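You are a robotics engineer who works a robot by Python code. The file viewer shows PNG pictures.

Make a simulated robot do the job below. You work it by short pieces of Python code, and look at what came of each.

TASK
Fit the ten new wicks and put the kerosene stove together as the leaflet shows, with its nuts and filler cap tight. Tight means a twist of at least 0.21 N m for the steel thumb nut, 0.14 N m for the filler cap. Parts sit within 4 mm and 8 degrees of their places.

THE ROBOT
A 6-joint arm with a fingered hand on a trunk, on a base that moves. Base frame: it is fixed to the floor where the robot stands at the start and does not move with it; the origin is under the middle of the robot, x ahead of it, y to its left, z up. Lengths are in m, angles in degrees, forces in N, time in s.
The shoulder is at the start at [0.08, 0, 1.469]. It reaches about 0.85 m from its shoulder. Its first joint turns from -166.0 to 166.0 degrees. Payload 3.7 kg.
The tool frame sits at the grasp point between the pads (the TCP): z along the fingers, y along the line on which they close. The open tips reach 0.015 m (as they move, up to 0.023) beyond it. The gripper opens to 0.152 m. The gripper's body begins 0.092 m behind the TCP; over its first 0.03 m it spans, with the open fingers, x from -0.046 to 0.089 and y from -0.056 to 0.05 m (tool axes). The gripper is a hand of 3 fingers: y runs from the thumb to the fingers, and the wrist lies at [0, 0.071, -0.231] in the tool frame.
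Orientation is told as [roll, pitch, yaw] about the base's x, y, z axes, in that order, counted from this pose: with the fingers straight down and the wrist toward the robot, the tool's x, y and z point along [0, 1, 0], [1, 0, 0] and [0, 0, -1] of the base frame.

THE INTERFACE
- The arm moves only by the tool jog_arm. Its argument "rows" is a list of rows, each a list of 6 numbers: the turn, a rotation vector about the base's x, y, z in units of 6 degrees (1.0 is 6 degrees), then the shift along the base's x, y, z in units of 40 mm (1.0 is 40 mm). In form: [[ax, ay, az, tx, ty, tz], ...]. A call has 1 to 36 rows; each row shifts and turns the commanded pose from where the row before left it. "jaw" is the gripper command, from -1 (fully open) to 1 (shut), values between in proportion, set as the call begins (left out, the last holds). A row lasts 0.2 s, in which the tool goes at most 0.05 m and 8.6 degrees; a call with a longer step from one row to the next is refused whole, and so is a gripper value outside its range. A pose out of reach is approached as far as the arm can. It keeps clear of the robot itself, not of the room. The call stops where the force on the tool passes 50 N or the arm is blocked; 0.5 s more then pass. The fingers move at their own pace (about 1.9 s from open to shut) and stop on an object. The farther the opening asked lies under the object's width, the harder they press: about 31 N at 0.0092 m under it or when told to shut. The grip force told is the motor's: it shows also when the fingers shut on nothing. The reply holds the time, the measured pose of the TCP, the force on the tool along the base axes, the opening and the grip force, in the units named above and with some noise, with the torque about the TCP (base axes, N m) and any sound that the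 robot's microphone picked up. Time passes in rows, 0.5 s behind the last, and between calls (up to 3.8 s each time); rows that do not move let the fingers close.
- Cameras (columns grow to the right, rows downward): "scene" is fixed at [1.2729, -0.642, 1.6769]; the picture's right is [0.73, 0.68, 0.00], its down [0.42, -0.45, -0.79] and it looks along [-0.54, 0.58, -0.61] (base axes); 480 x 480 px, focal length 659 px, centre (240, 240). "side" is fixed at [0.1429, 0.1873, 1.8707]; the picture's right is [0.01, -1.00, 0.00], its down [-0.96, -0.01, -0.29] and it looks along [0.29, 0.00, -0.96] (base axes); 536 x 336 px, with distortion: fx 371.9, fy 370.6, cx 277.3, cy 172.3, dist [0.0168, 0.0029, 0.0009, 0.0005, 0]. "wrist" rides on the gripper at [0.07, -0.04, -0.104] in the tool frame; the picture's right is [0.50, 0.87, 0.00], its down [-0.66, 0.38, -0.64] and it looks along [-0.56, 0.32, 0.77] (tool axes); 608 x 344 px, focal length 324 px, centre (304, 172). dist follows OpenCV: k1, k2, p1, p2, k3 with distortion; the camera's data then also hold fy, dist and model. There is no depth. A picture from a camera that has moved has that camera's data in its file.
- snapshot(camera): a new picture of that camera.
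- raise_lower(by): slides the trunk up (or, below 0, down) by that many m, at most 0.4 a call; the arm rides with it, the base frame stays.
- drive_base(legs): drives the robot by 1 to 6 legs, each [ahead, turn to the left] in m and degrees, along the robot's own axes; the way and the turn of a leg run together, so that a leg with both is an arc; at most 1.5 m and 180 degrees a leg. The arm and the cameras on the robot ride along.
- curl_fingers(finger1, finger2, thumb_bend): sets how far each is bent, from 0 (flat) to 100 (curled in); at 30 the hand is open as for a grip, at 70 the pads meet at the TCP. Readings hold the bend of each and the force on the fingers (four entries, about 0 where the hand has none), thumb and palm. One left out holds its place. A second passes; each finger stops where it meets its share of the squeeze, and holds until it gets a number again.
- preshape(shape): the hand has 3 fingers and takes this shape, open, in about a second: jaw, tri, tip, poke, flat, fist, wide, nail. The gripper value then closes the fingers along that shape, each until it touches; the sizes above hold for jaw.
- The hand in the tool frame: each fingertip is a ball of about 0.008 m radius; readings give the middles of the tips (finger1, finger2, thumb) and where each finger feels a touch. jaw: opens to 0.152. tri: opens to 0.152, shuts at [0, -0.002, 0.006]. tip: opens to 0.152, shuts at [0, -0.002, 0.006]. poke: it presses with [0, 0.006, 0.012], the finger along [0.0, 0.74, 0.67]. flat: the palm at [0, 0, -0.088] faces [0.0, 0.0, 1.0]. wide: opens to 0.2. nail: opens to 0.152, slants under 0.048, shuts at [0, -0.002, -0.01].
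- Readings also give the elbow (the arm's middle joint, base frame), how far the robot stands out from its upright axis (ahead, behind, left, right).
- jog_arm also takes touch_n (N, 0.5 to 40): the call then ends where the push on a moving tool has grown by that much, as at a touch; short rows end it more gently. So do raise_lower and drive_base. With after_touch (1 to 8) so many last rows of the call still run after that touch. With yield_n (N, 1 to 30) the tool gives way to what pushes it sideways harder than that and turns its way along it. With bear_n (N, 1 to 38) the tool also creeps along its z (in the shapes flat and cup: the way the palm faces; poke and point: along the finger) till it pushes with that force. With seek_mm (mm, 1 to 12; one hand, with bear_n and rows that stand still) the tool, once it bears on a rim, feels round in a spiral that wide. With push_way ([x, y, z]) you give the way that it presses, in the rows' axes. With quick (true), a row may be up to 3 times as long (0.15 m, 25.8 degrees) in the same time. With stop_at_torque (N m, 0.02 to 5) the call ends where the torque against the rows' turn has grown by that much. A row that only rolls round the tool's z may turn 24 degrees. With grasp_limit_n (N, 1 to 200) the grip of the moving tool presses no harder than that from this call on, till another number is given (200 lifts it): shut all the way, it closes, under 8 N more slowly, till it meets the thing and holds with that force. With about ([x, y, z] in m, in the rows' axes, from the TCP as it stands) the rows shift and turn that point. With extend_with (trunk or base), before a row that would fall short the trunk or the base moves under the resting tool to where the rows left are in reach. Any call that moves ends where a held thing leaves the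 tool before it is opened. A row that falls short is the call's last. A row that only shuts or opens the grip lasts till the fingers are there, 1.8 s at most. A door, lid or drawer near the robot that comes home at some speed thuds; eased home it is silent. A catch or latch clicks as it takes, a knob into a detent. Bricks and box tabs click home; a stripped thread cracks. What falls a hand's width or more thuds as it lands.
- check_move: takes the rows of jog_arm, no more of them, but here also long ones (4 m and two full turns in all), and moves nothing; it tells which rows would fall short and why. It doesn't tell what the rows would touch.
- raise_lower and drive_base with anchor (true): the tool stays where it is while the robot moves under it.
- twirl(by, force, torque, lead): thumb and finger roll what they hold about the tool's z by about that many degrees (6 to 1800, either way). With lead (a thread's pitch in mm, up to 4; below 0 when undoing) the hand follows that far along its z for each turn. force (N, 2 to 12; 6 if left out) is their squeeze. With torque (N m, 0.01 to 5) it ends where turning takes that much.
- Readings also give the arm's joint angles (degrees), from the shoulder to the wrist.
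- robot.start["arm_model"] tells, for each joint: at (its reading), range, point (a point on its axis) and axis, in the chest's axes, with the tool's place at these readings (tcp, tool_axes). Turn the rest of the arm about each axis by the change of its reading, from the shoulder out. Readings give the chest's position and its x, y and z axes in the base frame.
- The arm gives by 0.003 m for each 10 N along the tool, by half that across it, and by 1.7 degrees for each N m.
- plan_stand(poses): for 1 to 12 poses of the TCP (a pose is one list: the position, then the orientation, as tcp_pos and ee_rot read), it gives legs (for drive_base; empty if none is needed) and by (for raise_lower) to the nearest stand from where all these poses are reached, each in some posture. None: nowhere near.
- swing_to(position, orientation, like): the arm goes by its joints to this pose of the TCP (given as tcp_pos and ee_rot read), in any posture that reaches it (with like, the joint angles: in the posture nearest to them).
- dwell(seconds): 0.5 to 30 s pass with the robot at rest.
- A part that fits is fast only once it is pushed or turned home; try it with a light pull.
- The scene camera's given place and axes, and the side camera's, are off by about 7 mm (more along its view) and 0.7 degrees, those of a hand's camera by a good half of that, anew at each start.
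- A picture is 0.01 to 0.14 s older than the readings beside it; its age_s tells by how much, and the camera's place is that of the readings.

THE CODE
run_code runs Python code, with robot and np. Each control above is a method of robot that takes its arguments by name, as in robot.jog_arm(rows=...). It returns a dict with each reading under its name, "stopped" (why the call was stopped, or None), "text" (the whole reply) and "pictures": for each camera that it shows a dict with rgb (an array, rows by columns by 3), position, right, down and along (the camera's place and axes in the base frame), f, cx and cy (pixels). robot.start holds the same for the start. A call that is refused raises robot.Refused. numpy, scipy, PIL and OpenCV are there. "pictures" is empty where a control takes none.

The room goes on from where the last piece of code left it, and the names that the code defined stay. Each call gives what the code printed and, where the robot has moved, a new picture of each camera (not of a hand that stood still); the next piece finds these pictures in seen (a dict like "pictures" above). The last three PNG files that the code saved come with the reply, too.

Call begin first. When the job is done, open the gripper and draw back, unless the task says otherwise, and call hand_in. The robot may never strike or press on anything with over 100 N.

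Request:
begin()

```text
The code runs in /workdir/runs/start0.
time: 0.0
tcp_pos: [0.3304, -0.0012, 0.7975]
ee_rot: [-0.1, 0.0, 0.0]
contact_force: [0.3, 0.5, 0.7]
torque: [0.01, -0.01, 0.0]
gripper_width: 0.1522
grasp_force: 0.1
shape: jaw
bend: [30.0, 30.0, 30.0]
finger forces: [0.0, 0.0, 0.0, 0.0, 0.2, 0.1]
fingertips: [[0.0732, 0.042, 0.0059], [-0.0728, 0.0417, 0.006], [-0.0001, -0.0849, 0.0055]]
joint angles: [0.2, 7.4, 0.0, 66.5, -0.2, -113.8, -0.3]
elbow: [0.1575, 0.002, 1.1331]
trunk travel left (down, up): [-0.83, 0.01]
robot x, y, heading: [-0.0017, -0.0039, 0.0]
stands out: [0.452, 0.268, 0.304, 0.304]
chest position: [0.0009, 0.001, 1.469]
chest axes: [[1.0, 0.0, -0.0007], [0.0, 1.0, -0.0004], [0.0007, 0.0004, 1.0]]
at 0 s; pictures: scene, wrist, side
```

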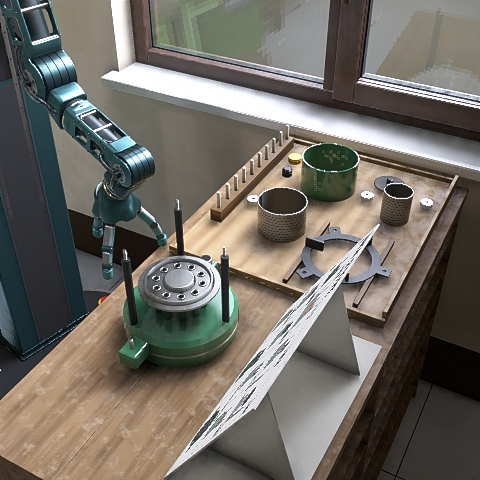

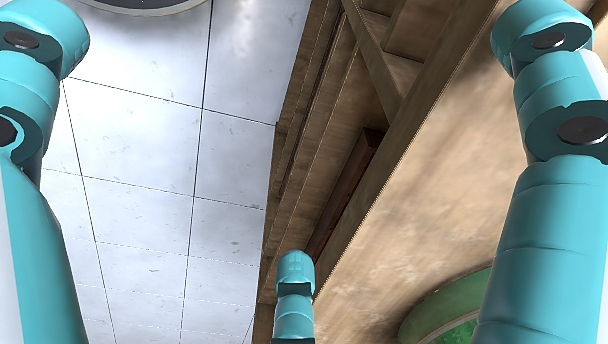

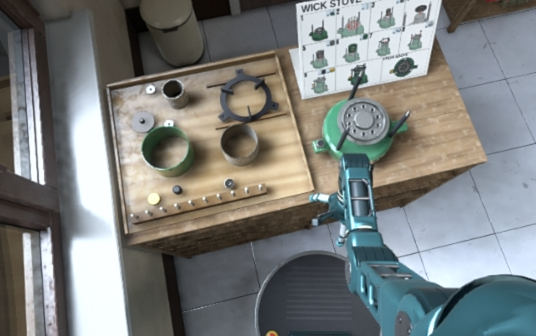

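```python
import numpy as np, cv2, os
from PIL import Image
print({k:v for k,v in robot.start.items() if k not in('pictures','text')})
for k,p in robot.start['pictures'].items():
    print(k,{a:b for a,b in p.items() if a!='rgb'})
def up(img,name,box=None,s=3):
    if box is not None: img=img[box[1]:box[3],box[0]:box[2]]
    Image.fromarray(cv2.resize(np.ascontiguousarray(img),None,fx=s,fy=s,interpolation=cv2.INTER_CUBIC)).save(name)
P=robot.start['pictures']
up(P['side']['rgb'],'a.png',(280,0,450,110),7)
up(P['side']['rgb'],'b.png',(90,40,430,250),4)
up(P['scene']['rgb'],'c.png',(100,100,480,400),3)
print(os.getcwd())
```

```text
{'stopped': None, 'time': 0.0, 'tcp_pos': [0.3304, -0.0012, 0.7975], 'ee_rot': [-0.1, 0.0, 0.0], 'contact_force': [0.3, 0.5, 0.7], 'torque': [0.01, -0.01, 0.0], 'gripper_width': 0.1522, 'grasp_force': 0.1, 'shape': 'jaw', 'bend': [30.0, 30.0, 30.0], 'finger forces': [0.0, 0.0, 0.0, 0.0, 0.2, 0.1], 'fingertips': [[0.0732, 0.042, 0.0059], [-0.0728, 0.0417, 0.006], [-0.0001, -0.0849, 0.0055]], 'joint angles': [0.2, 7.4, 0.0, 66.5, -0.2, -113.8, -0.3], 'elbow': [0.1575, 0.002, 1.1331], 'trunk travel left (down, up)': [-0.83, 0.01], 'robot x, y, heading': [-0.0017, -0.0039, 0.0], 'stands out': [0.452, 0.268, 0.304, 0.304], 'chest position': [0.0009, 0.001, 1.469], 'chest axes': [[1.0, 0.0, -0.0007], [0.0, 1.0, -0.0004], [0.0007, 0.0004, 1.0]], 'arm_model': {'at': [0.24, 7.43, 0.0, 66.46, -0.19, -113.78, -0.3], 'range': [[-164.0, 164.0], [-66.0, 124.0], [0.0, 0.0], [2.0, 147.0], [-164.0, 164.0], [-115.0, 55.0], [-172.0, 172.0]], 'point': [[0.0789, -0.0006, 0.0984], [0.079, -0.0006, 0.0001], [0.0923, -0.0006, -0.1014], [0.1581, -0.0008, -0.3337], [0.2289, -0.001, -0.3906], [0.3999, -0.0017, -0.4399], [0.3551, -0.0017, -0.4936]], 'axis': [[0.0007, 0.0004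, -1.0], [-0.0041, -1.0, -0.0004], [0.0, 0.0, 0.0], [-0.0041, -1.0, -0.0004], [0.9609, -0.0038, -0.2768], [-0.0032, -1.0, 0.0027], [-0.6407, 0.0, -0.7678]], 'slides': [False, False, False, False, False, False, False], 'tcp': [0.3298, -0.0016, -0.6706], 'tool_axes': [[-0.0008, 1.0, 0.0006], [1.0, 0.0008, 0.0027], [0.0027, 0.0006, -1.0]]}}
scene {'position': array([ 1.2729, -0.642 ,  1.6769]), 'right': array([0.7333, 0.6799, 0.    ]), 'down': array([ 0.4163, -0.449 , -0.7906]), 'along': array([-0.5375,  0.5797, -0.6123]), 'f': 659.4, 'cx': 240.0, 'cy': 240.0, 'age_s': 0.1}
wrist {'position': array([0.2886, 0.0681, 0.9015]), 'right': array([8.663e-01, 4.994e-01, 5.000e-04]), 'down': array([ 0.3819, -0.6632,  0.6436]), 'along': array([ 0.3218, -0.5575, -0.7654]), 'f': 324.3, 'cx': 304.0, 'cy': 172.0, 'age_s': 0.02}
side {'position': array([0.1429, 0.1873, 1.8707]), 'right': array([ 0.0144, -0.9999,  0.    ]), 'down': array([-0.958 , -0.0138, -0.2866]), 'along': array([ 0.2865,  0.0041, -0.9581]), 'f': 371.9, 'cx': 277.3, 'cy': 172.3, 'fy': 370.6, 'dist': array([0.0168, 0.0029, 0.0009, 0.0005, 0.    ]), 'model': 'radial', 'age_s': 0.118}
/workdir/runs/start0
at 0 s; pictures: a.png, b.png, c.png
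```

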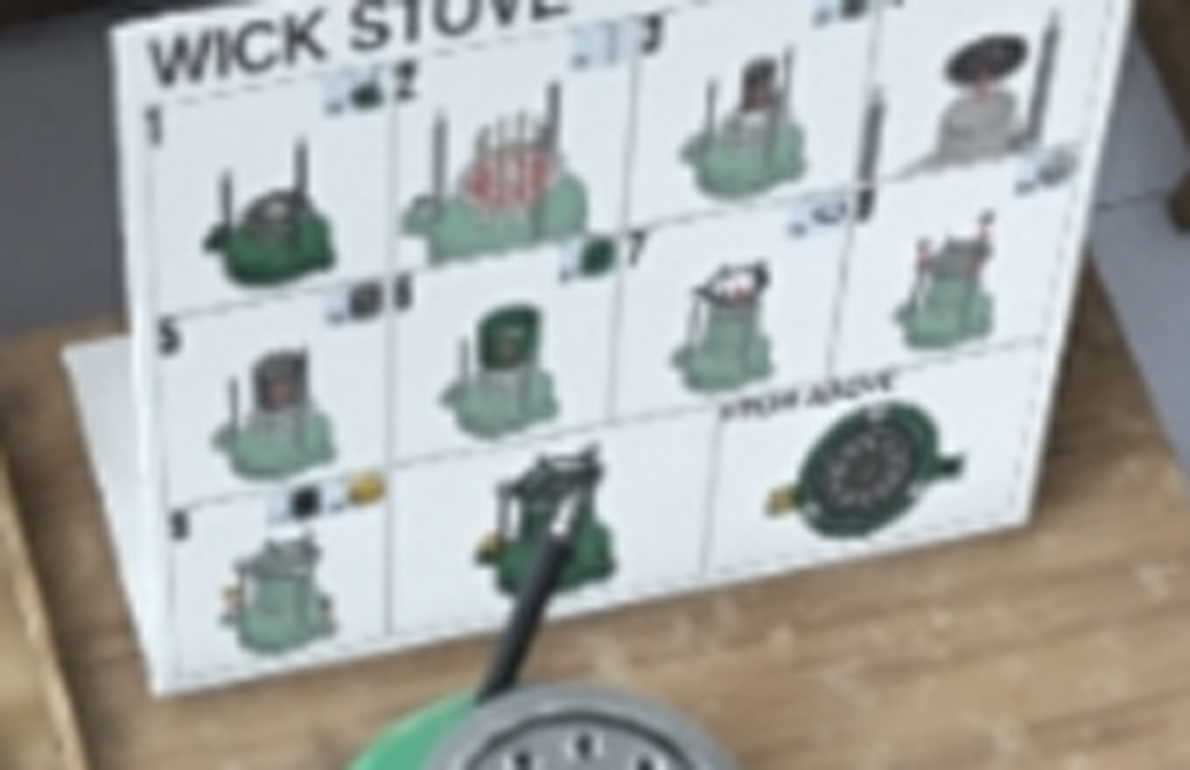

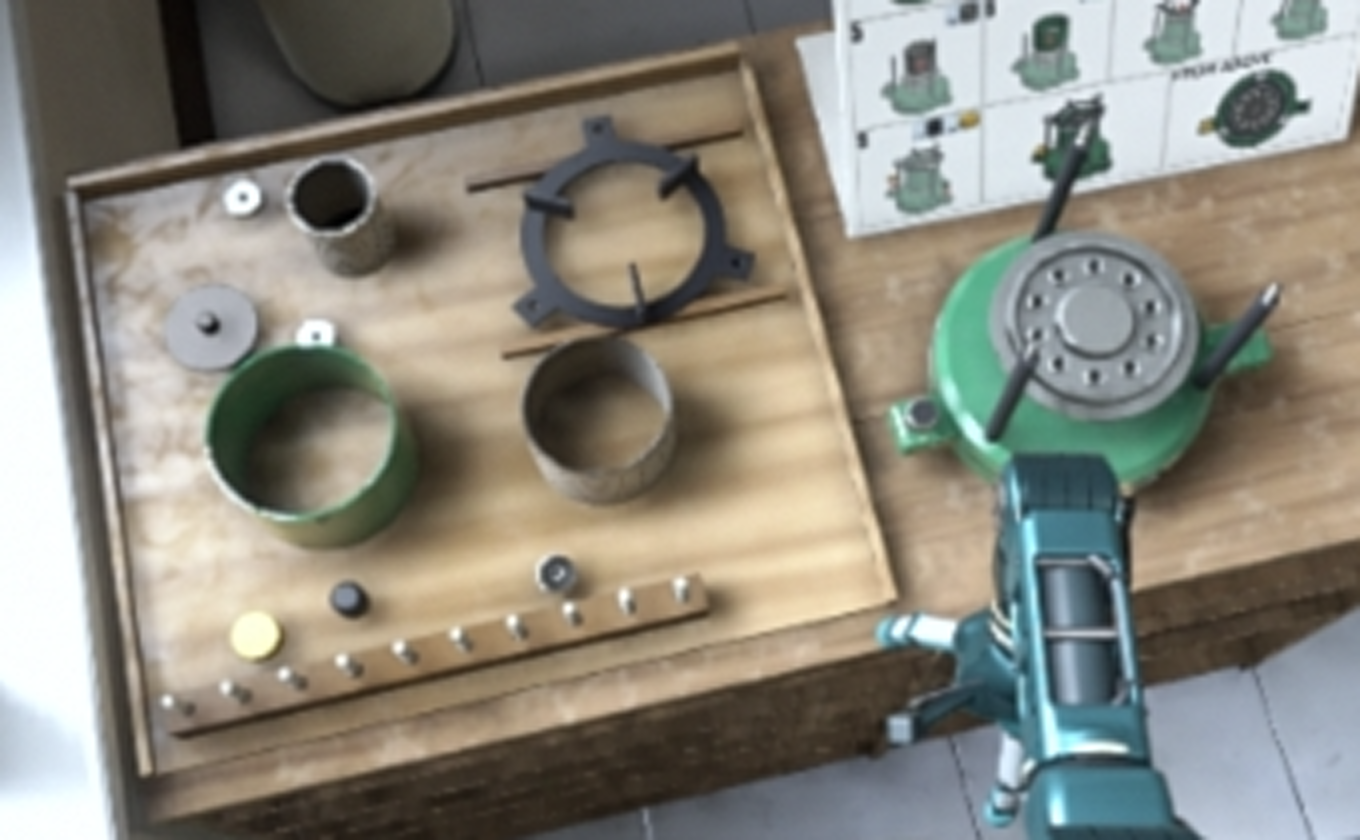

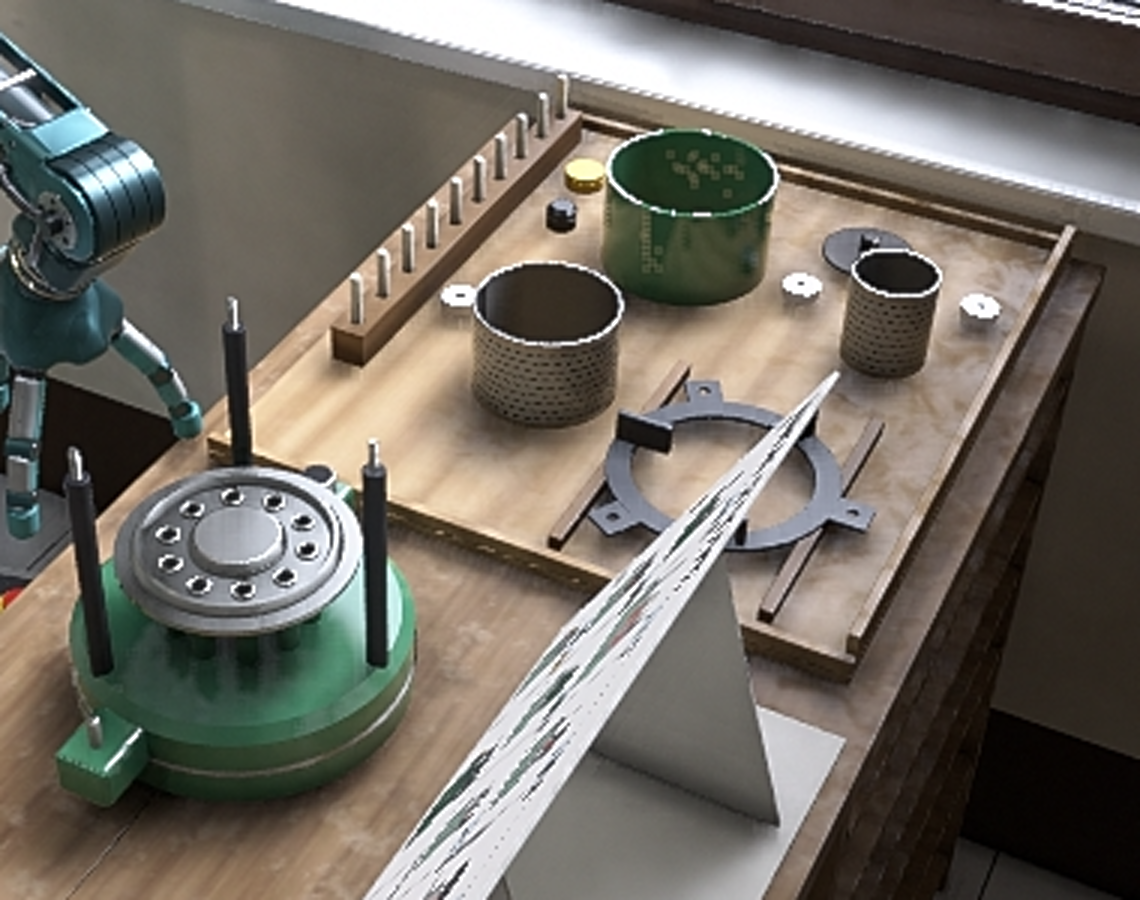

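```python
from scipy.spatial.transform import Rotation as Rot
from scipy.optimize import least_squares
np.set_printoptions(precision=4,suppress=True,linewidth=160)
R0=np.array([[0,1,0],[1,0,0],[0,0,-1.]]).T
def rpy2R(e): return Rot.from_euler('xyz',e,degrees=True).as_matrix()@R0
def R2rpy(R): return Rot.from_matrix(R@R0.T).as_euler('xyz',degrees=True)
def camK(p): return np.array([[p['f'],0,p['cx']],[0,p.get('fy',p['f']),p['cy']],[0,0,1.]])
def camR(p):
    M=np.array([p['right'],p['down'],p['along']],float).T
    u,s,vt=np.linalg.svd(M); return u@vt
def ray(p,uv):
    d=p.get('dist',None)
    xy=cv2.undistortPoints(np.array([[uv]],float),camK(p),None if d is None else np.array(d,float))[0,0]
    v=camR(p)@np.array([xy[0],xy[1],1.]); return np.array(p['position'],float),v/np.linalg.norm(v)
def proj(p,X):
    X=np.atleast_2d(np.array(X,float)); c=(X-np.array(p['position']))@camR(p)
    d=p.get('dist',None)
    uv,_=cv2.projectPoints(c,np.zeros(3),np.zeros(3),camK(p),None if d is None else np.array(d,float))
    return uv[:,0,:]
def onz(p,uv,z):
    o,v=ray(p,uv); return o+v*(z-o[2])/v[2]
def tri(obs):
    A=np.zeros((3,3));b=np.zeros(3);rs=[]
    for p,uv in obs:
        o,v=ray(p,uv);M=np.eye(3)-np.outer(v,v);A+=M;b+=M@o;rs.append((o,M))
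    X=np.linalg.solve(A,b); return X,[round(float(np.linalg.norm(M@(X-o))),4) for o,M in rs]
S0=P['scene'];D0=P['side']
sb=lambda x,y:(90+(x+.5)/4-.5,40+(y+.5)/4-.5); sc=lambda x,y:(100+(x+.5)/3-.5,100+(y+.5)/3-.5)
for n,a,b in [('hub',(1095,320),(237,537)),('postA',(1032,345),(233,300)),('postB',(1272,290),(75,452)),('postC',(1085,137),(374,442)),
 ('cap',(256,634),(585,170)),('knob',(348,598),(562,207)),('nut1',(243,197),(980,305)),('nut2',(316,334),(802,284)),('nut3',(556,573),(459,294)),
 ('w0',(681,584),(357,277)),('w9',(168,703),(563,77)),('green',(303,432),(692,172)),('mid',(597,405),(548,304)),('inner',(331,196),(896,272)),('fill',(921,411),(319,472)),('tab',(533,303),(704,390)),('tab2',(598,128),(853,512)),('tab3',(735,263),(614,516)),('traycorner',(895,598),(210,440)),('disc',(205,320),(868,238))]:
    print(n,*tri([(D0,sb(*a)),(S0,sc(*b))]))
```

```text
hub [ 0.5898 -0.0567  0.8986] [0.0071, 0.0071]
postA [0.5226 0.0103 1.0053] [0.0067, 0.0067]
postB [ 0.5647 -0.1457  1.0017] [0.0073, 0.0073]
postC [ 0.6757 -0.0294  1.0013] [0.0046, 0.0046]
cap [0.3727 0.5465 0.8053] [0.007, 0.007]
knob [0.4002 0.4815 0.8085] [0.0066, 0.0066]
nut1 [0.7287 0.5956 0.8064] [0.007, 0.007]
nut2 [0.6107 0.5257 0.8064] [0.0074, 0.0074]
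nut3 [0.4218 0.3299 0.8057] [0.0072, 0.0072]
w0 [0.402  0.2354 0.858 ] [0.0059, 0.0059]
w9 [0.3128 0.5839 0.8582] [0.0058, 0.0058]
green [0.5067 0.5077 0.8733] [0.0051, 0.0051]
mid [0.5337 0.2997 0.8633] [0.0061, 0.0061]
inner [0.6979 0.5068 0.866 ] [0.0067, 0.0067]
fill [0.5376 0.0623 0.849 ] [0.0074, 0.0074]
tab [0.6388 0.3585 0.8075] [0.0079, 0.0079]
tab2 [0.7951 0.3152 0.8074] [0.0074, 0.0074]
tab3 [0.6777 0.2023 0.8053] [0.0069, 0.0069]
traycorner [0.4086 0.0781 0.7972] [0.0074, 0.0074]
disc [0.6174 0.6093 0.8139] [0.0079, 0.0079]
at 0 s; pictures: none, as the robot has not moved
```

```python
print(tri([(D0,(296,4)),(S0,(378.5,223))]))
for uv in [(302,99),(427,74.5),(289,50)]: print(onz(D0,uv,0.785))
AM=robot.start['arm_model']
Jidx=[0,1,3,4,5,6]
LO=np.array([AM['range'][i][0] for i in Jidx]);HI=np.array([AM['range'][i][1] for i in Jidx])
AT=np.array([AM['at'][i] for i in Jidx]);PT=np.array([AM['point'][i] for i in Jidx]);AX=np.array([AM['axis'][i] for i in Jidx]);AX/=np.linalg.norm(AX,axis=1)[:,None]
TA=np.array(AM['tool_axes']).T; u,s,vt=np.linalg.svd(TA);TA=u@vt
def rodr(a,t):
    K=np.array([[0,-a[2],a[1]],[a[2],0,-a[0]],[-a[1],a[0],0]]);return np.eye(3)+np.sin(t)*K+(1-np.cos(t))*K@K
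def fk(q,pts=False):
    R=np.eye(3);t=np.zeros(3);out=[]
    for i in range(6):
        out.append(R@PT[i]+t)
        Ri=rodr(AX[i],np.radians(q[i]-AT[i])); t=t+R@(PT[i]-Ri@PT[i]); R=R@Ri
    if pts: return out
    return R@np.array(AM['tcp'])+t,R@TA
last=dict(robot.start)
def q_now(): return np.array([last['joint angles'][i] for i in Jidx])
def chest(): return np.array(last['chest position']),np.array(last['chest axes']).T
def ik(pos,R,q0=None,ch=None):
    cp,cR=ch if ch is not None else chest()
    p=cR.T@(np.array(pos)-cp);Rr=cR.T@R
    q0=q_now() if q0 is None else q0
    def f(q):
        a,b=fk(q);return np.r_[(a-p)*5,Rot.from_matrix(b@Rr.T).as_rotvec()]
    r=least_squares(f,np.clip(q0,LO+.01,HI-.01),bounds=(LO,HI),x_scale=30)
    return r.x,float(np.linalg.norm(r.fun))
rng=np.random.default_rng(0)
def ikall(pos,R,ch=None,n=10):
    out=[]
    for i in range(n):
        q,e=ik(pos,R,None if i==0 else rng.uniform(LO,HI)*[.3,.7,1,1,1,1],ch)
        if e<2e-3 and not any(np.abs(q-o).max()<2 for o in out): out.append(q)
    return out
print(fk(AT))
for yaw in range(-180,180,30):
    print(yaw,[np.round(q).tolist() for q in ikall([0.59,-0.057,0.93],rpy2R([0,0,yaw]))])
```

```text
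(array([0.855 , 0.1447, 1.0475]), [0.0049, 0.0049])
[0.7173 0.1156 0.785 ]
[ 0.8124 -0.2962  0.785 ]
[0.9007 0.1588 0.785 ]
(array([ 0.3298, -0.0016, -0.6706]), array([[-0.0008,  1.    ,  0.0027],
       [ 1.    ,  0.0008,  0.0006],
       [ 0.0006,  0.0027, -1.    ]]))
-180 [[7.0, 26.0, 68.0, 6.0, -55.0, 171.0]]
-150 [[12.0, 29.0, 63.0, 29.0, -63.0, 132.0]]
-120 [[14.0, 36.0, 49.0, 39.0, -76.0, 100.0]]
-90 []
-60 []
-30 []
0 []
30 []
60 []
90 [[-1.0, 43.0, 35.0, -40.0, -82.0, -82.0]]
120 [[-0.0, 33.0, 56.0, -36.0, -71.0, -113.0]]
150 [[3.0, 27.0, 66.0, -20.0, -58.0, -148.0]]
at 0 s; pictures: none, as the robot has not moved
```

```python
LOG=[]
def upd(r):
    global last
    last=r; return r
def pos(): return np.array(last['tcp_pos'])
def Rn(): return rpy2R(last['ee_rot'])
def brief(r=None):
    r=r or last
    print('t',r['time'],'pos',r['tcp_pos'],'rot',r['ee_rot'],'F',r['contact_force'],'T',r['torque'],'w',r['gripper_width'],'g',r['grasp_force'],'q',r['joint angles'],'STOP:' ,r['stopped'])
def mkrows(p0,Ra,p1,Rb,step=0.03,rstep=6.0,nmin=1):
    dp=np.array(p1)-p0; rv=np.degrees(Rot.from_matrix(Rb@Ra.T).as_rotvec())
    n=max(nmin,int(np.ceil(np.linalg.norm(dp)/step)),int(np.ceil(np.linalg.norm(rv)/rstep)))
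    return [list(np.r_[rv/n/6,dp/n/0.04])]*n
def pathok(p0,Ra,p1,Rb,q0=None,n=8,ch=None):
    q=q_now() if q0 is None else q0; rv=Rot.from_matrix(Rb@Ra.T).as_rotvec(); worst=0;qs=[]
    for s in np.linspace(0,1,n+1)[1:]:
        q,e=ik(p0+(np.array(p1)-p0)*s,Rot.from_rotvec(rv*s).as_matrix()@Ra,q,ch); worst=max(worst,e);qs.append(q)
    return worst,np.array(qs)
def jog(rows,**k):
    return upd(robot.jog_arm(rows=[[float(x) for x in r] for r in rows],**k))
def move(p1=None,Rb=None,step=0.03,rstep=6.0,check=True,quiet=False,**k):
    p1=pos() if p1 is None else np.array(p1,float); Rb=Rn() if Rb is None else Rb
    if check:
        w,qs=pathok(pos(),Rn(),p1,Rb)
        if w>0.004: raise RuntimeError('path not ok %.4f\n%s'%(w,np.round(qs)))
    rows=mkrows(pos(),Rn(),p1,Rb,step,rstep)
    for i in range(0,len(rows),36):
        r=jog(rows[i:i+36],**k)
        if r['stopped']: break
    if not quiet or r['stopped']: brief()
    return r
CAMT=np.array([0.07,-0.04,-0.104])
W0=P['wrist']; RS=rpy2R(robot.start['ee_rot'])
print('cam in tool',RS.T@(W0['position']-np.array(robot.start['tcp_pos'])),RS.T@camR(W0))
CAMR=RS.T@camR(W0)
p0=pos();Ra=Rn()
wp=[([0.33,0,0.90],rpy2R([0,-25,10])),([0.40,-0.03,1.12],rpy2R([0,-45,0])@Rot.from_rotvec([0,0,-np.radians(60)]).as_matrix())]
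q=q_now()
for p1,Rb in wp:
    w,qs=pathok(p0,Ra,np.array(p1),Rb,q); print(w,np.round(qs)); q=qs[-1];p0=np.array(p1);Ra=Rb
print(R2rpy(Rb),Rb@CAMR)
```

```text
cam in tool [ 0.0691 -0.0418 -0.1041] [[ 0.4994 -0.6643 -0.5561]
 [ 0.8664  0.3819  0.3218]
 [-0.0014 -0.6425  0.7663]]
0.02928331201376597 [[   0.    4.   74.   -1. -115.   -2.]
 [   0.    1.   82.   -1. -115.   -3.]
 [   0.   -3.   88.   -2. -115.   -4.]
 [   0.   -5.   94.   -2. -115.   -6.]
 [   1.   -8.  100.   -3. -115.   -8.]
 [   1.  -10.  105.   -3. -115.   -9.]
 [   1.  -12.  109.   -3. -115.  -11.]
 [   2.  -14.  113.   -3. -114.  -13.]]
0.06813405421451814 [[  -1.  -15.  119.   -8. -115.  -17.]
 [  -3.  -15.  124.  -13. -115.  -21.]
 [  -4.  -16.  129.  -18. -115.  -27.]
 [  -6.  -15.  133.  -24. -115.  -33.]
 [  -7.  -15.  137.  -29. -115.  -40.]
 [  -8.  -13.  141.  -33. -115.  -47.]
 [  -9.  -11.  145.  -38. -115.  -55.]
 [ -10.   -8.  147.  -42. -115.  -63.]]
[-40.8934 -20.7048  67.7923] [[-0.0005  0.0876  0.9962]
 [ 1.     -0.0014  0.0006]
 [ 0.0015  0.9962 -0.0876]]
at 0 s; pictures: none, as the robot has not moved
```

```python
def look(cpos,target,roll):
    a=np.array(target,float)-cpos;a/=np.linalg.norm(a)
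    r=np.cross(a,[0,0,1.]);r/=np.linalg.norm(r);d=np.cross(a,r)
    Rc=np.array([r,d,a]).T@Rot.from_rotvec([0,0,np.radians(roll)]).as_matrix()
    R=Rc@CAMR.T; return np.array(cpos)-R@CAMT,R
for roll in range(0,360,30):
    p,R=look(np.array([0.60,-0.125,1.15]),[0.834,-0.076,0.93],roll)
    print(roll,p,np.round(R2rpy(R)),[np.round(q).tolist() for q in ikall(p,R,n=6)])
```

```text
0 [ 0.698  -0.104   1.0647] [ 87.  30. -80.] []
30 [ 0.6982 -0.1066  1.0643] [  80.   51. -105.] [[18.0, 25.0, 41.0, 141.0, -61.0, -4.0]]
60 [ 0.6975 -0.1088  1.0631] [  47.   66. -154.] [[5.0, 19.0, 58.0, 10.0, 35.0, 151.0]]
90 [ 0.696  -0.11    1.0613] [  1.  59. 144.] [[-4.0, 24.0, 62.0, -107.0, -42.0, -75.0], [-4.0, 24.0, 63.0, 73.0, 42.0, 105.0]]
120 [ 0.6942 -0.11    1.0594] [-14.  39. 112.] [[-6.0, 36.0, 56.0, -78.0, -64.0, -87.0]]
150 [ 0.6926 -0.1086  1.0579] [-14.  17.  92.] [[-2.0, 53.0, 37.0, -58.0, -79.0, -80.0]]
180 [ 0.6915 -0.1063  1.0573] [-6. -4. 72.] []
210 [ 0.6912 -0.1037  1.0576] [  8. -20.  48.] []
240 [ 0.6919 -0.1015  1.0588] [ 31. -28.  19.] []
270 [ 0.6934 -0.1003  1.0606] [ 55. -25. -13.] []
300 [ 0.6952 -0.1004  1.0625] [ 73. -11. -39.] []
330 [ 0.6969 -0.1018  1.064 ] [ 84.   8. -60.] []
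at 0 s; pictures: none, as the robot has not moved
```

```python
def fkw(q):
    cp,cR=chest();p,R=fk(q);return cp+cR@p,cR@R
def handpts(p,R):
    L=[np.array(t) for t in last['fingertips']]+[np.array(x) for x in [[0,0,-0.09],[0.075,-0.045,-0.104],[0,0.071,-0.231]]]
    return np.array([p+R@l for l in L])
def jpath(qs,n=6):
    q=q_now()
    for q1 in qs:
        for s in np.linspace(0,1,n+1)[1:]:
            p,R=fkw(q+(np.array(q1)-q)*s); h=handpts(p,R)
            print(np.round(p,3),'tips',np.round(h[:3],2).tolist(),'cam',np.round(h[4],2),'wr',np.round(h[5],2))
        q=np.array(q1,float)
def movej(qs,step=0.035,rstep=7.0,**k):
    q=q_now(); poses=[]
    for q1 in qs:
        q1=np.array(q1,float);pa,Ra=fkw(q);ss=np.linspace(0,1,201);
        for s in ss[1:]:
            p,R=fkw(q+(q1-q)*s)
            if s==1 or np.linalg.norm(p-pa)>step or np.degrees(Rot.from_matrix(R@Ra.T).magnitude())>rstep:
                poses.append((p,R));pa,Ra=p,R
        q=q1
    rows=[];pa,Ra=pos(),Rn()
    for p,R in poses:
        rows+=mkrows(pa,Ra,p,R,0.048,8.4);pa,Ra=p,R
    for i in range(0,len(rows),36):
        r=jog(rows[i:i+36],**k)
        if r['stopped']: break
    brief(); return r
p,R=look(np.array([0.56,-0.135,1.19]),[0.834,-0.076,0.93],120)
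qv,e=ik(p,R,np.array([-6,36,56,-78,-64,-87.]));print(qv,e,p)
qa=[0,-25,115,0,-95,0]; qb=[-3,-10,115,-40,-60,-40]
jpath([qa,qb,qv])
```

```text
[  -5.0466   27.6863   79.8875  -70.4629  -66.8915 -103.4814] 8.040099092341564e-14 [ 0.6538 -0.1195  1.099 ]
[ 0.327 -0.001  0.798] tips [[0.37, 0.07, 0.8], [0.37, -0.07, 0.8], [0.24, -0.0, 0.78]] cam [0.27 0.07 0.9 ] wr [ 0.37 -0.    1.03]
[ 0.323 -0.     0.803] tips [[0.37, 0.07, 0.81], [0.37, -0.07, 0.81], [0.24, -0.0, 0.78]] cam [0.26 0.07 0.9 ] wr [ 0.35 -0.    1.04]
[ 0.319 -0.     0.814] tips [[0.36, 0.07, 0.82], [0.36, -0.07, 0.82], [0.24, -0.0, 0.78]] cam [0.24 0.07 0.9 ] wr [0.32 0.   1.06]
[0.314 0.    0.831] tips [[0.35, 0.07, 0.84], [0.35, -0.07, 0.84], [0.24, -0.0, 0.79]] cam [0.23 0.08 0.91] wr [0.29 0.   1.07]
[0.309 0.    0.853] tips [[0.35, 0.07, 0.87], [0.35, -0.07, 0.87], [0.24, 0.0, 0.81]] cam [0.22 0.08 0.92] wr [0.26 0.   1.09]
[0.303 0.    0.88 ] tips [[0.34, 0.07, 0.9], [0.34, -0.07, 0.9], [0.24, 0.0, 0.83]] cam [0.21 0.08 0.94] wr [0.23 0.   1.11]
[ 0.351 -0.012  0.901] tips [[0.38, 0.07, 0.92], [0.39, -0.08, 0.93], [0.29, -0.03, 0.84]] cam [0.24 0.06 0.94] wr [0.24 0.   1.12]
[ 0.395 -0.021  0.926] tips [[0.41, 0.06, 0.93], [0.44, -0.07, 0.97], [0.35, -0.05, 0.86]] cam [0.27 0.03 0.94] wr [0.26 0.   1.12]
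[ 0.434 -0.028  0.955] tips [[0.44, 0.06, 0.95], [0.48, -0.07, 1.01], [0.4, -0.07, 0.89]] cam [0.3  0.01 0.95] wr [0.27 0.01 1.13]
[ 0.47  -0.031  0.986] tips [[0.46, 0.05, 0.97], [0.51, -0.05, 1.05], [0.45, -0.09, 0.93]] cam [ 0.34 -0.01  0.96] wr [0.29 0.01 1.14]
[ 0.501 -0.032  1.019] tips [[0.49, 0.04, 0.99], [0.54, -0.04, 1.09], [0.49, -0.1, 0.97]] cam [ 0.37 -0.03  0.98] wr [0.3  0.01 1.15]
[ 0.528 -0.03   1.052] tips [[0.51, 0.04, 1.0], [0.56, -0.02, 1.13], [0.53, -0.11, 1.02]] cam [ 0.4  -0.06  1.01] wr [0.32 0.01 1.16]
[ 0.556 -0.038  1.042] tips [[0.53, 0.02, 0.98], [0.6, -0.01, 1.11], [0.56, -0.12, 1.03]] cam [ 0.43 -0.08  1.02] wr [0.35 0.02 1.16]
[ 0.582 -0.049  1.038] tips [[0.54, -0.01, 0.97], [0.63, -0.0, 1.09], [0.59, -0.13, 1.04]] cam [ 0.45 -0.1   1.04] wr [0.39 0.02 1.17]
[ 0.605 -0.064  1.04 ] tips [[0.56, -0.04, 0.97], [0.65, -0.01, 1.08], [0.62, -0.15, 1.06]] cam [ 0.48 -0.12  1.07] wr [0.43 0.03 1.18]
[ 0.625 -0.082  1.051] tips [[0.57, -0.07, 0.99], [0.68, -0.02, 1.07], [0.64, -0.16, 1.08]] cam [ 0.51 -0.13  1.1 ] wr [0.46 0.03 1.19]
[ 0.641 -0.101  1.07 ] tips [[0.58, -0.1, 1.02], [0.69, -0.03, 1.07], [0.66, -0.17, 1.11]] cam [ 0.53 -0.14  1.14] wr [0.5  0.04 1.21]
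[ 0.654 -0.119  1.099] tips [[0.58, -0.13, 1.05], [0.7, -0.06, 1.08], [0.68, -0.18, 1.15]] cam [ 0.56 -0.14  1.19] wr [0.53 0.04 1.23]
at 0 s; pictures: none, as the robot has not moved
```

```python
qb=[0,-22,138,-25,-70,-30]; qc=[-5,8,112,-70,-67,-100]
jpath([qa,qb,qc,qv],4)
```

```text
[ 0.325 -0.     0.8  ] tips [[0.37, 0.07, 0.8], [0.37, -0.07, 0.8], [0.24, -0.0, 0.78]] cam [0.26 0.07 0.9 ] wr [ 0.36 -0.    1.04]
[ 0.319 -0.     0.814] tips [[0.36, 0.07, 0.82], [0.36, -0.07, 0.82], [0.24, -0.0, 0.78]] cam [0.24 0.07 0.9 ] wr [0.32 0.   1.06]
[0.312 0.    0.841] tips [[0.35, 0.07, 0.85], [0.35, -0.07, 0.85], [0.24, 0.0, 0.8]] cam [0.23 0.08 0.91] wr [0.27 0.   1.08]
[0.303 0.    0.88 ] tips [[0.34, 0.07, 0.9], [0.34, -0.07, 0.9], [0.24, 0.0, 0.83]] cam [0.21 0.08 0.94] wr [0.23 0.   1.11]
[ 0.358 -0.011  0.931] tips [[0.38, 0.07, 0.95], [0.4, -0.08, 0.97], [0.31, -0.03, 0.87]] cam [0.24 0.05 0.96] wr [0.24 0.   1.14]
[ 0.402 -0.021  0.99 ] tips [[0.41, 0.06, 1.0], [0.44, -0.07, 1.04], [0.37, -0.05, 0.92]] cam [0.28 0.03 0.99] wr [0.24 0.   1.17]
[ 0.433 -0.028  1.056] tips [[0.43, 0.06, 1.05], [0.47, -0.07, 1.12], [0.41, -0.07, 0.99]] cam [0.31 0.01 1.02] wr [0.24 0.   1.2 ]
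[ 0.453 -0.033  1.124] tips [[0.45, 0.05, 1.1], [0.48, -0.06, 1.2], [0.45, -0.09, 1.06]] cam [ 0.33 -0.02  1.06] wr [0.23 0.   1.22]
[ 0.488 -0.044  1.111] tips [[0.47, 0.02, 1.06], [0.52, -0.03, 1.19], [0.49, -0.12, 1.08]] cam [ 0.36 -0.06  1.07] wr [0.28 0.   1.22]
[ 0.519 -0.064  1.104] tips [[0.49, -0.02, 1.04], [0.56, -0.02, 1.16], [0.52, -0.15, 1.1]] cam [ 0.39 -0.11  1.09] wr [0.32 0.01 1.22]
[ 0.544 -0.093  1.11 ] tips [[0.5, -0.08, 1.04], [0.59, -0.03, 1.14], [0.55, -0.17, 1.14]] cam [ 0.42 -0.14  1.14] wr [0.36 0.02 1.22]
[ 0.561 -0.124  1.135] tips [[0.5, -0.13, 1.07], [0.61, -0.06, 1.14], [0.58, -0.19, 1.19]] cam [ 0.44 -0.15  1.2 ] wr [0.4  0.03 1.24]
[ 0.587 -0.123  1.122] tips [[0.53, -0.13, 1.06], [0.64, -0.06, 1.12], [0.6, -0.19, 1.17]] cam [ 0.47 -0.15  1.19] wr [0.44 0.03 1.23]
[ 0.612 -0.122  1.112] tips [[0.55, -0.13, 1.06], [0.66, -0.06, 1.1], [0.63, -0.19, 1.16]] cam [ 0.5  -0.15  1.19] wr [0.47 0.04 1.23]
[ 0.634 -0.12   1.104] tips [[0.57, -0.13, 1.06], [0.69, -0.06, 1.09], [0.66, -0.18, 1.15]] cam [ 0.53 -0.14  1.19] wr [0.5  0.04 1.23]
[ 0.654 -0.119  1.099] tips [[0.58, -0.13, 1.05], [0.7, -0.06, 1.08], [0.68, -0.18, 1.15]] cam [ 0.56 -0.14  1.19] wr [0.53 0.04 1.23]
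at 0 s; pictures: none, as the robot has not moved
```

```python
r=movej([qa,qb,qc,qv])
print(r['text'])
def snap(c='wrist'):
    r=robot.snapshot(camera=c); 
    p=dict(r['pictures'][c]); p['tcp']=np.array(r.get('tcp_pos',last['tcp_pos'])); p['R']=rpy2R(r.get('ee_rot',last['ee_rot'])); return p
r=robot.snapshot(camera='wrist'); print(r.keys(), r['text'])
w=snap(); 
def rot_up(p,name,s=2.5):
    R=camR(p); ang=np.degrees(np.arctan2(R[2,0],-R[2,1]))
    img=cv2.resize(p['rgb'],None,fx=s,fy=s,interpolation=cv2.INTER_CUBIC)
    Image.fromarray(img).rotate(ang,Image.BICUBIC,expand=True).save(name)
rot_up(w,'a.png',2)
```

```text
t 1.5 pos [0.3053, 0.0004, 0.8698] rot [0.1, -32.3, 0.0] F [-0.7, -0.2, 0.0] T [0.0, 0.03, -0.01] w 0.1522 g 0.0 q [0.1, -22.7, 0.0, 111.9, 0.1, -97.0, 0.0] STOP: None
time: 1.5
tcp_pos: [0.3053, 0.0004, 0.8698]
ee_rot: [0.1, -32.3, 0.0]
contact_force: [-0.7, -0.2, 0.0]
torque: [0.0, 0.03, -0.01]
gripper_width: 0.1522
grasp_force: 0.0
shape: jaw
bend: [30.0, 30.0, 30.0]
finger forces: [0.0, 0.1, 0.0, 0.0, 0.0, 0.0]
fingertips: [[0.0732, 0.042, 0.0059], [-0.0728, 0.0417, 0.006], [-0.0001, -0.0849, 0.0055]]
joint angles: [0.1, -22.7, 0.0, 111.9, 0.1, -97.0, 0.0]
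elbow: [-0.0178, 0.0017, 1.1396]
out of reach, approached as far as the arm can: row 5 (row 5: the arm would meet the robot's body; short by 0.013 m and 3.0 degrees)
joints allow a turn about the tool's z of: [0.0, 0.0]
trunk travel left (down, up): [-0.83, 0.01]
robot x, y, heading: [-0.0017, -0.0039, 0.0]
stands out: [0.358, 0.268, 0.304, 0.304]
chest position: [0.0001, -0.0005, 1.4696]
chest axes: [[1.0, 0.0, 0.0002], [0.0, 1.0, 0.0], [-0.0002, 0.0, 1.0]]
dict_keys(['stopped', 'text', 'taken', 'pictures']) taken
at 2 s; pictures: scene, wrist, side, a.png
```

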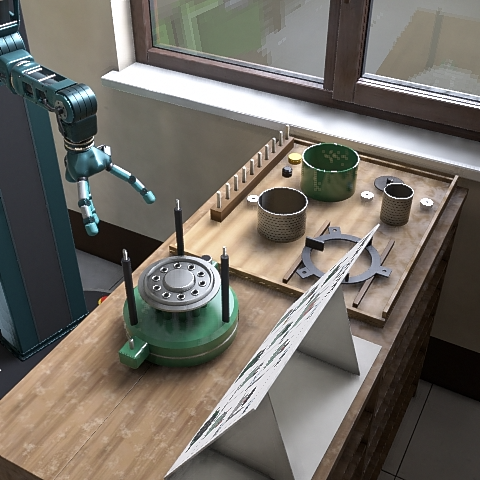

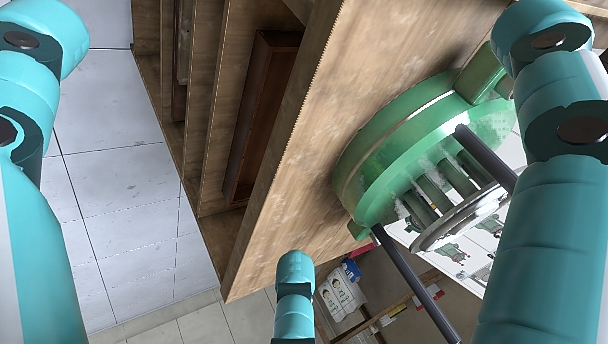

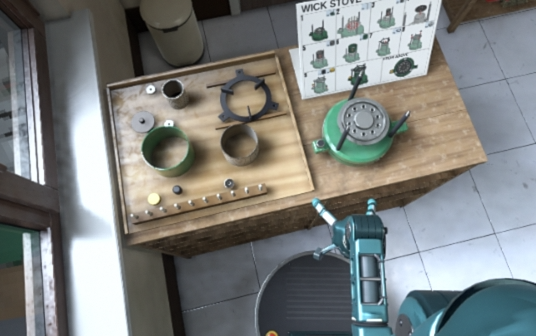

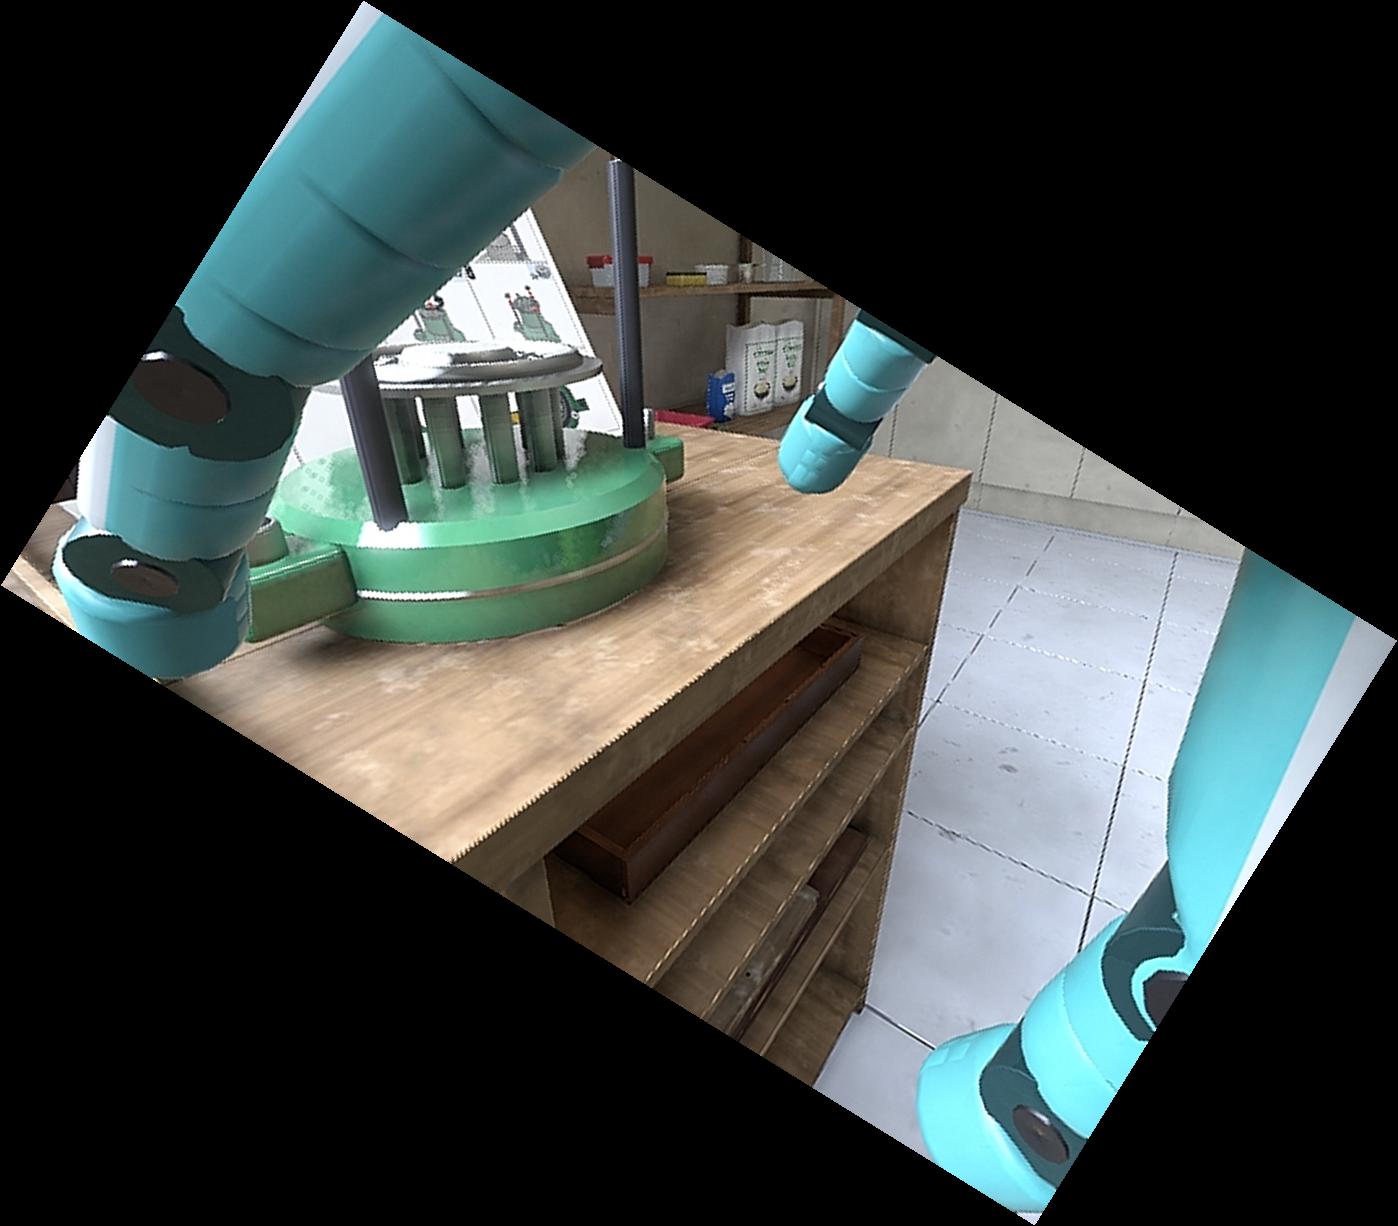

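```python
STD=('time','tcp_pos','ee_rot','contact_force','torque','gripper_width','grasp_force','shape','bend','finger forces','fingertips','joint angles','elbow','trunk travel','robot x, y','stands out','chest position','chest axes','joints allow')
def extra(r): return [l for l in r['text'].split('\n') if not l.startswith(STD)]
def brief(r=None):
    r=r or last
    print('t',r['time'],'pos',r['tcp_pos'],'rot',r['ee_rot'],'F',r['contact_force'],'T',r['torque'],'w',r['gripper_width'],'g',r['grasp_force'],'q',[round(x) for x in q_now()],*extra(r))
qb=[0,-18,135,-25,-70,-30]
jpath([qb,qc],3)
r=movej([qb,qc,qv])
w=snap(); rot_up(w,'a.png',2)
```

```text
[ 0.385 -0.016  0.941] tips [[0.4, 0.06, 0.96], [0.43, -0.08, 0.98], [0.34, -0.04, 0.87]] cam [0.27 0.05 0.96] wr [ 0.25 -0.    1.14]
[ 0.443 -0.028  1.03 ] tips [[0.45, 0.06, 1.03], [0.48, -0.07, 1.09], [0.42, -0.07, 0.96]] cam [0.32 0.01 1.01] wr [ 0.26 -0.    1.18]
[ 0.476 -0.035  1.128] tips [[0.47, 0.05, 1.11], [0.5, -0.06, 1.21], [0.47, -0.09, 1.07]] cam [ 0.36 -0.02  1.06] wr [ 0.26 -0.    1.22]
[ 0.514 -0.051  1.112] tips [[0.49, 0.01, 1.06], [0.55, -0.03, 1.19], [0.51, -0.13, 1.09]] cam [ 0.39 -0.08  1.07] wr [0.31 0.01 1.22]
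[ 0.544 -0.084  1.11 ] tips [[0.51, -0.06, 1.04], [0.59, -0.03, 1.15], [0.55, -0.17, 1.13]] cam [ 0.42 -0.13  1.12] wr [0.36 0.02 1.22]
[ 0.56  -0.126  1.136] tips [[0.5, -0.13, 1.07], [0.61, -0.06, 1.14], [0.57, -0.19, 1.19]] cam [ 0.44 -0.15  1.2 ] wr [0.4  0.03 1.24]
t 7.4 pos [0.655, -0.1211, 1.0972] rot [-13.1, 38.8, 113.0] F [0.1, -0.3, 0.4] T [-0.03, -0.03, -0.04] w 0.1522 g 0.0 q [-5, 28, 80, -70, -67, -104]
at 7 s; pictures: scene, wrist, side, a.png
```

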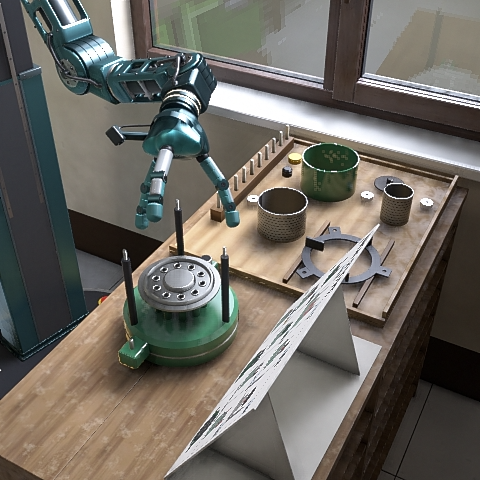

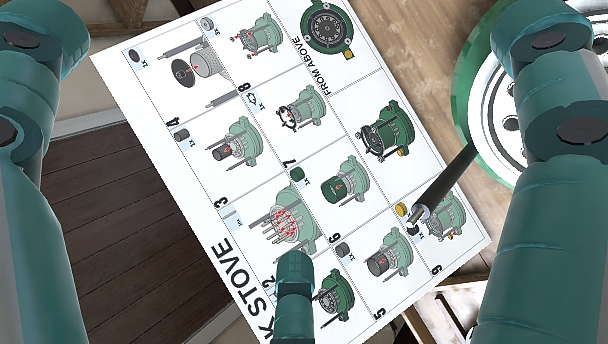

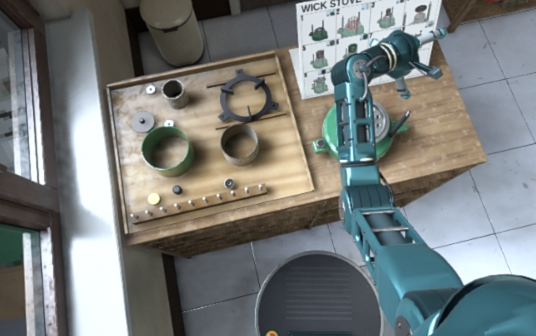

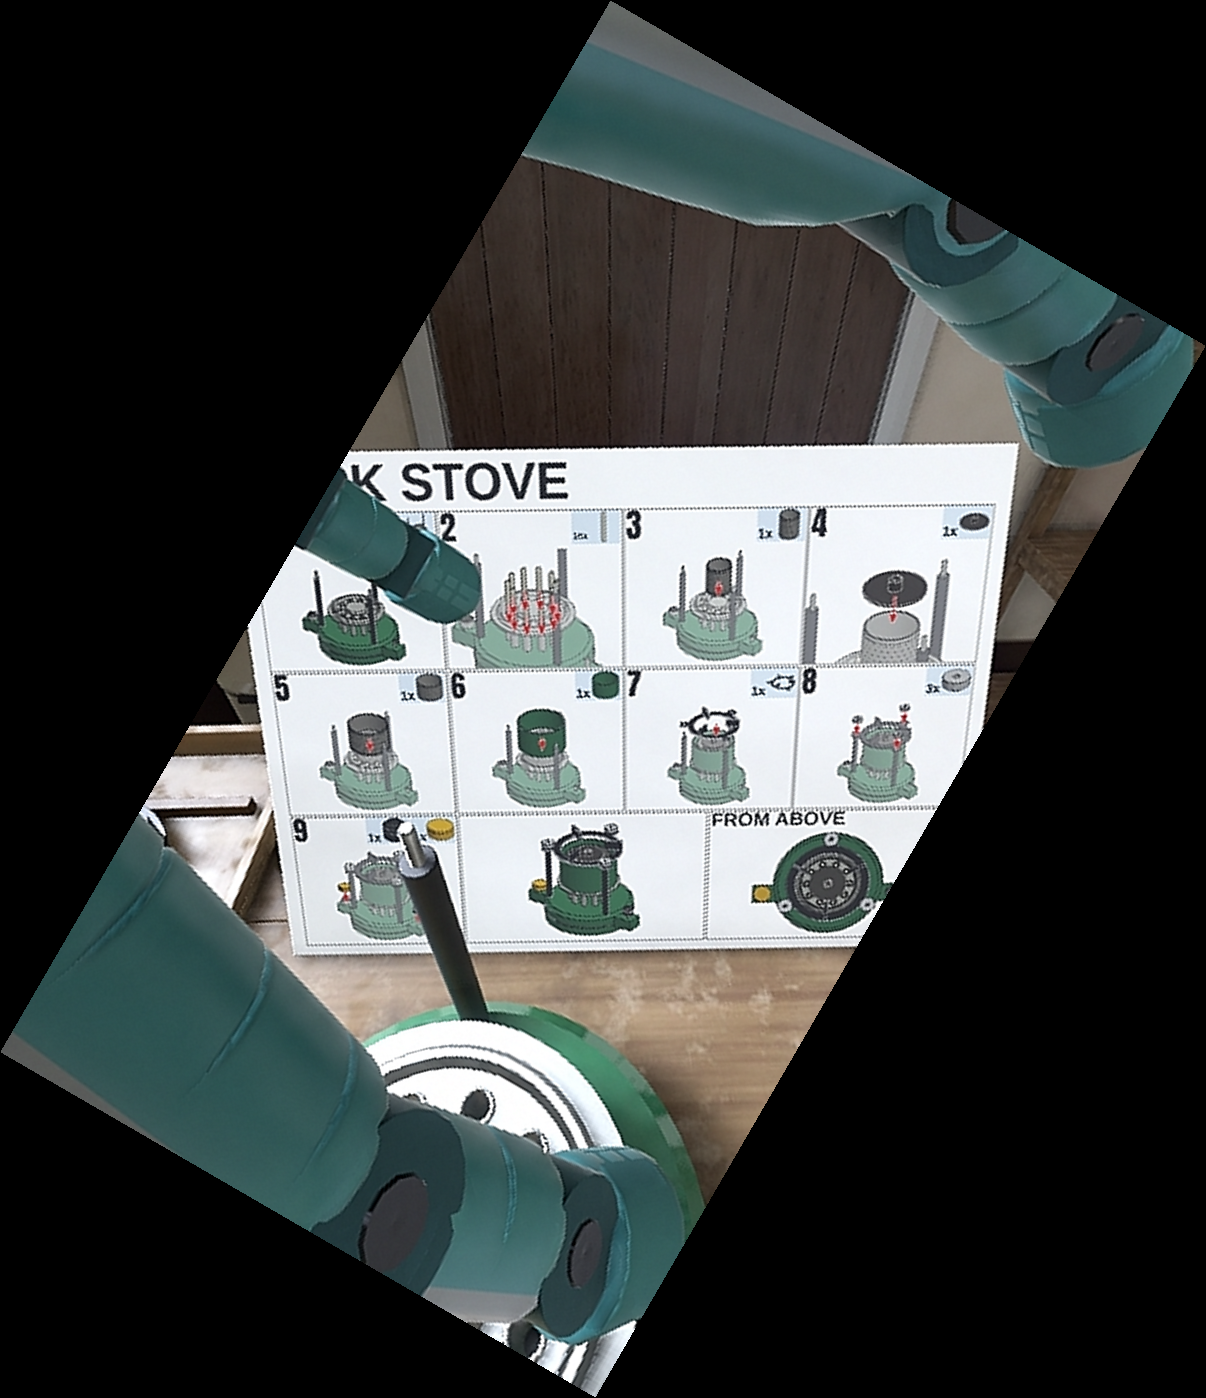

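```python
VIEWS=[w]
LBL=np.array([0.7173,0.1156,0.785]);LU=np.array([0.225,-0.974,0]);LV=np.array([0.459,0.106,0.882]);LN=np.cross(LU,LV)
print(LN)
def rect(p,u0,u1,v0,v1,name,res=5000):
    W=int((u1-u0)*res);H=int((v1-v0)*res)
    c=[LBL+LU*a+LV*b for a,b in[(u0,v1),(u1,v1),(u1,v0),(u0,v0)]]
    M=cv2.getPerspectiveTransform(np.float32(proj(p,c)),np.float32([[0,0],[W,0],[W,H],[0,H]]))
    Image.fromarray(cv2.warpPerspective(p['rgb'],M,(W,H),flags=cv2.INTER_CUBIC)).save(name)
for u,v in [(0.29,0.13),(0.10,0.13)]:
    tg=LBL+LU*u+LV*v
    cp=tg+np.array([-0.62,-0.143,0.77])*0.285
    p,R=look(cp,tg,125)
    print(p,ik(p,R),'\n',handpts(p,R),(handpts(p,R)-LBL)@LN)
```

```text
[-0.8591 -0.1985  0.4709]
[ 0.7462 -0.1797  1.0161] (array([  3.237 ,  55.5388,  13.489 , -86.1065, -50.0848, -68.2548]), 0.14009778862868985) 
 [[ 0.6689 -0.1852  0.9823]
 [ 0.7976 -0.1172  0.9932]
 [ 0.7778 -0.2459  1.0592]
 [ 0.7176 -0.1376  1.0904]
 [ 0.6629 -0.1999  1.1215]
 [ 0.6478 -0.0185  1.1669]] [0.1942 0.0753 0.1489 0.1938 0.2679 0.2661]
[0.7035 0.0053 1.0161] (array([-16.9983,  55.1243,  13.4914, -79.2527, -70.4457, -66.3629]), 0.07406246733014098) 
 [[ 0.6261 -0.0001  0.9823]
 [ 0.7549  0.0679  0.9932]
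 [ 0.7351 -0.0609  1.0592]
 [ 0.6748  0.0474  1.0904]
 [ 0.6201 -0.0149  1.1215]
 [ 0.6051  0.1666  1.1669]] [0.1942 0.0753 0.1489 0.1938 0.2679 0.2661]
at 7 s; pictures: none, as the robot has not moved
```

```python
upd(robot.raise_lower(by=-0.10,anchor=True));brief()
ws=[]
for u,v in [(0.29,0.15),(0.10,0.15)]:
    tg=LBL+LU*u+LV*v
    cp=tg+np.array([-0.55,-0.127,0.825])*0.29
    p,R=look(cp,tg,110)
    print(p,ik(p,R),'\n',handpts(p,R),(handpts(p,R)-LBL)@LN)
    ws.append((p,R))
```

```text
t 9.4 pos [0.6545, -0.1198, 1.0994] rot [-13.5, 38.9, 112.9] F [0.9, 0.1, -0.4] T [-0.01, 0.02, 0.03] w 0.1522 g 0.1 q [-5, 34, 92, -64, -74, -121]
[ 0.7643 -0.1761  1.0473] (array([   1.4364,   54.2707,   37.8694,  -76.144 ,  -50.2848, -104.4676]), 1.990451256969515e-09) 
 [[ 0.6888 -0.203   1.0203]
 [ 0.8005 -0.1095  1.0108]
 [ 0.8106 -0.2258  1.0984]
 [ 0.7299 -0.1282  1.1153]
 [ 0.6907 -0.1938  1.1601]
 [ 0.6392 -0.014   1.1756]] [0.1985 0.0795 0.1352 0.1931 0.2609 0.2768]
[0.7216 0.009  1.0473] (array([ -18.2877,   49.102 ,   48.6994,  -77.3322,  -70.7044, -105.5471]), 1.1263377931698085e-14) 
 [[ 0.646  -0.0179  1.0203]
 [ 0.7578  0.0755  1.0108]
 [ 0.7679 -0.0408  1.0984]
 [ 0.6872  0.0568  1.1153]
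 [ 0.6479 -0.0087  1.1601]
 [ 0.5964  0.1711  1.1756]] [0.1985 0.0795 0.1352 0.1931 0.2609 0.2768]
at 9 s; pictures: scene, wrist, side
```

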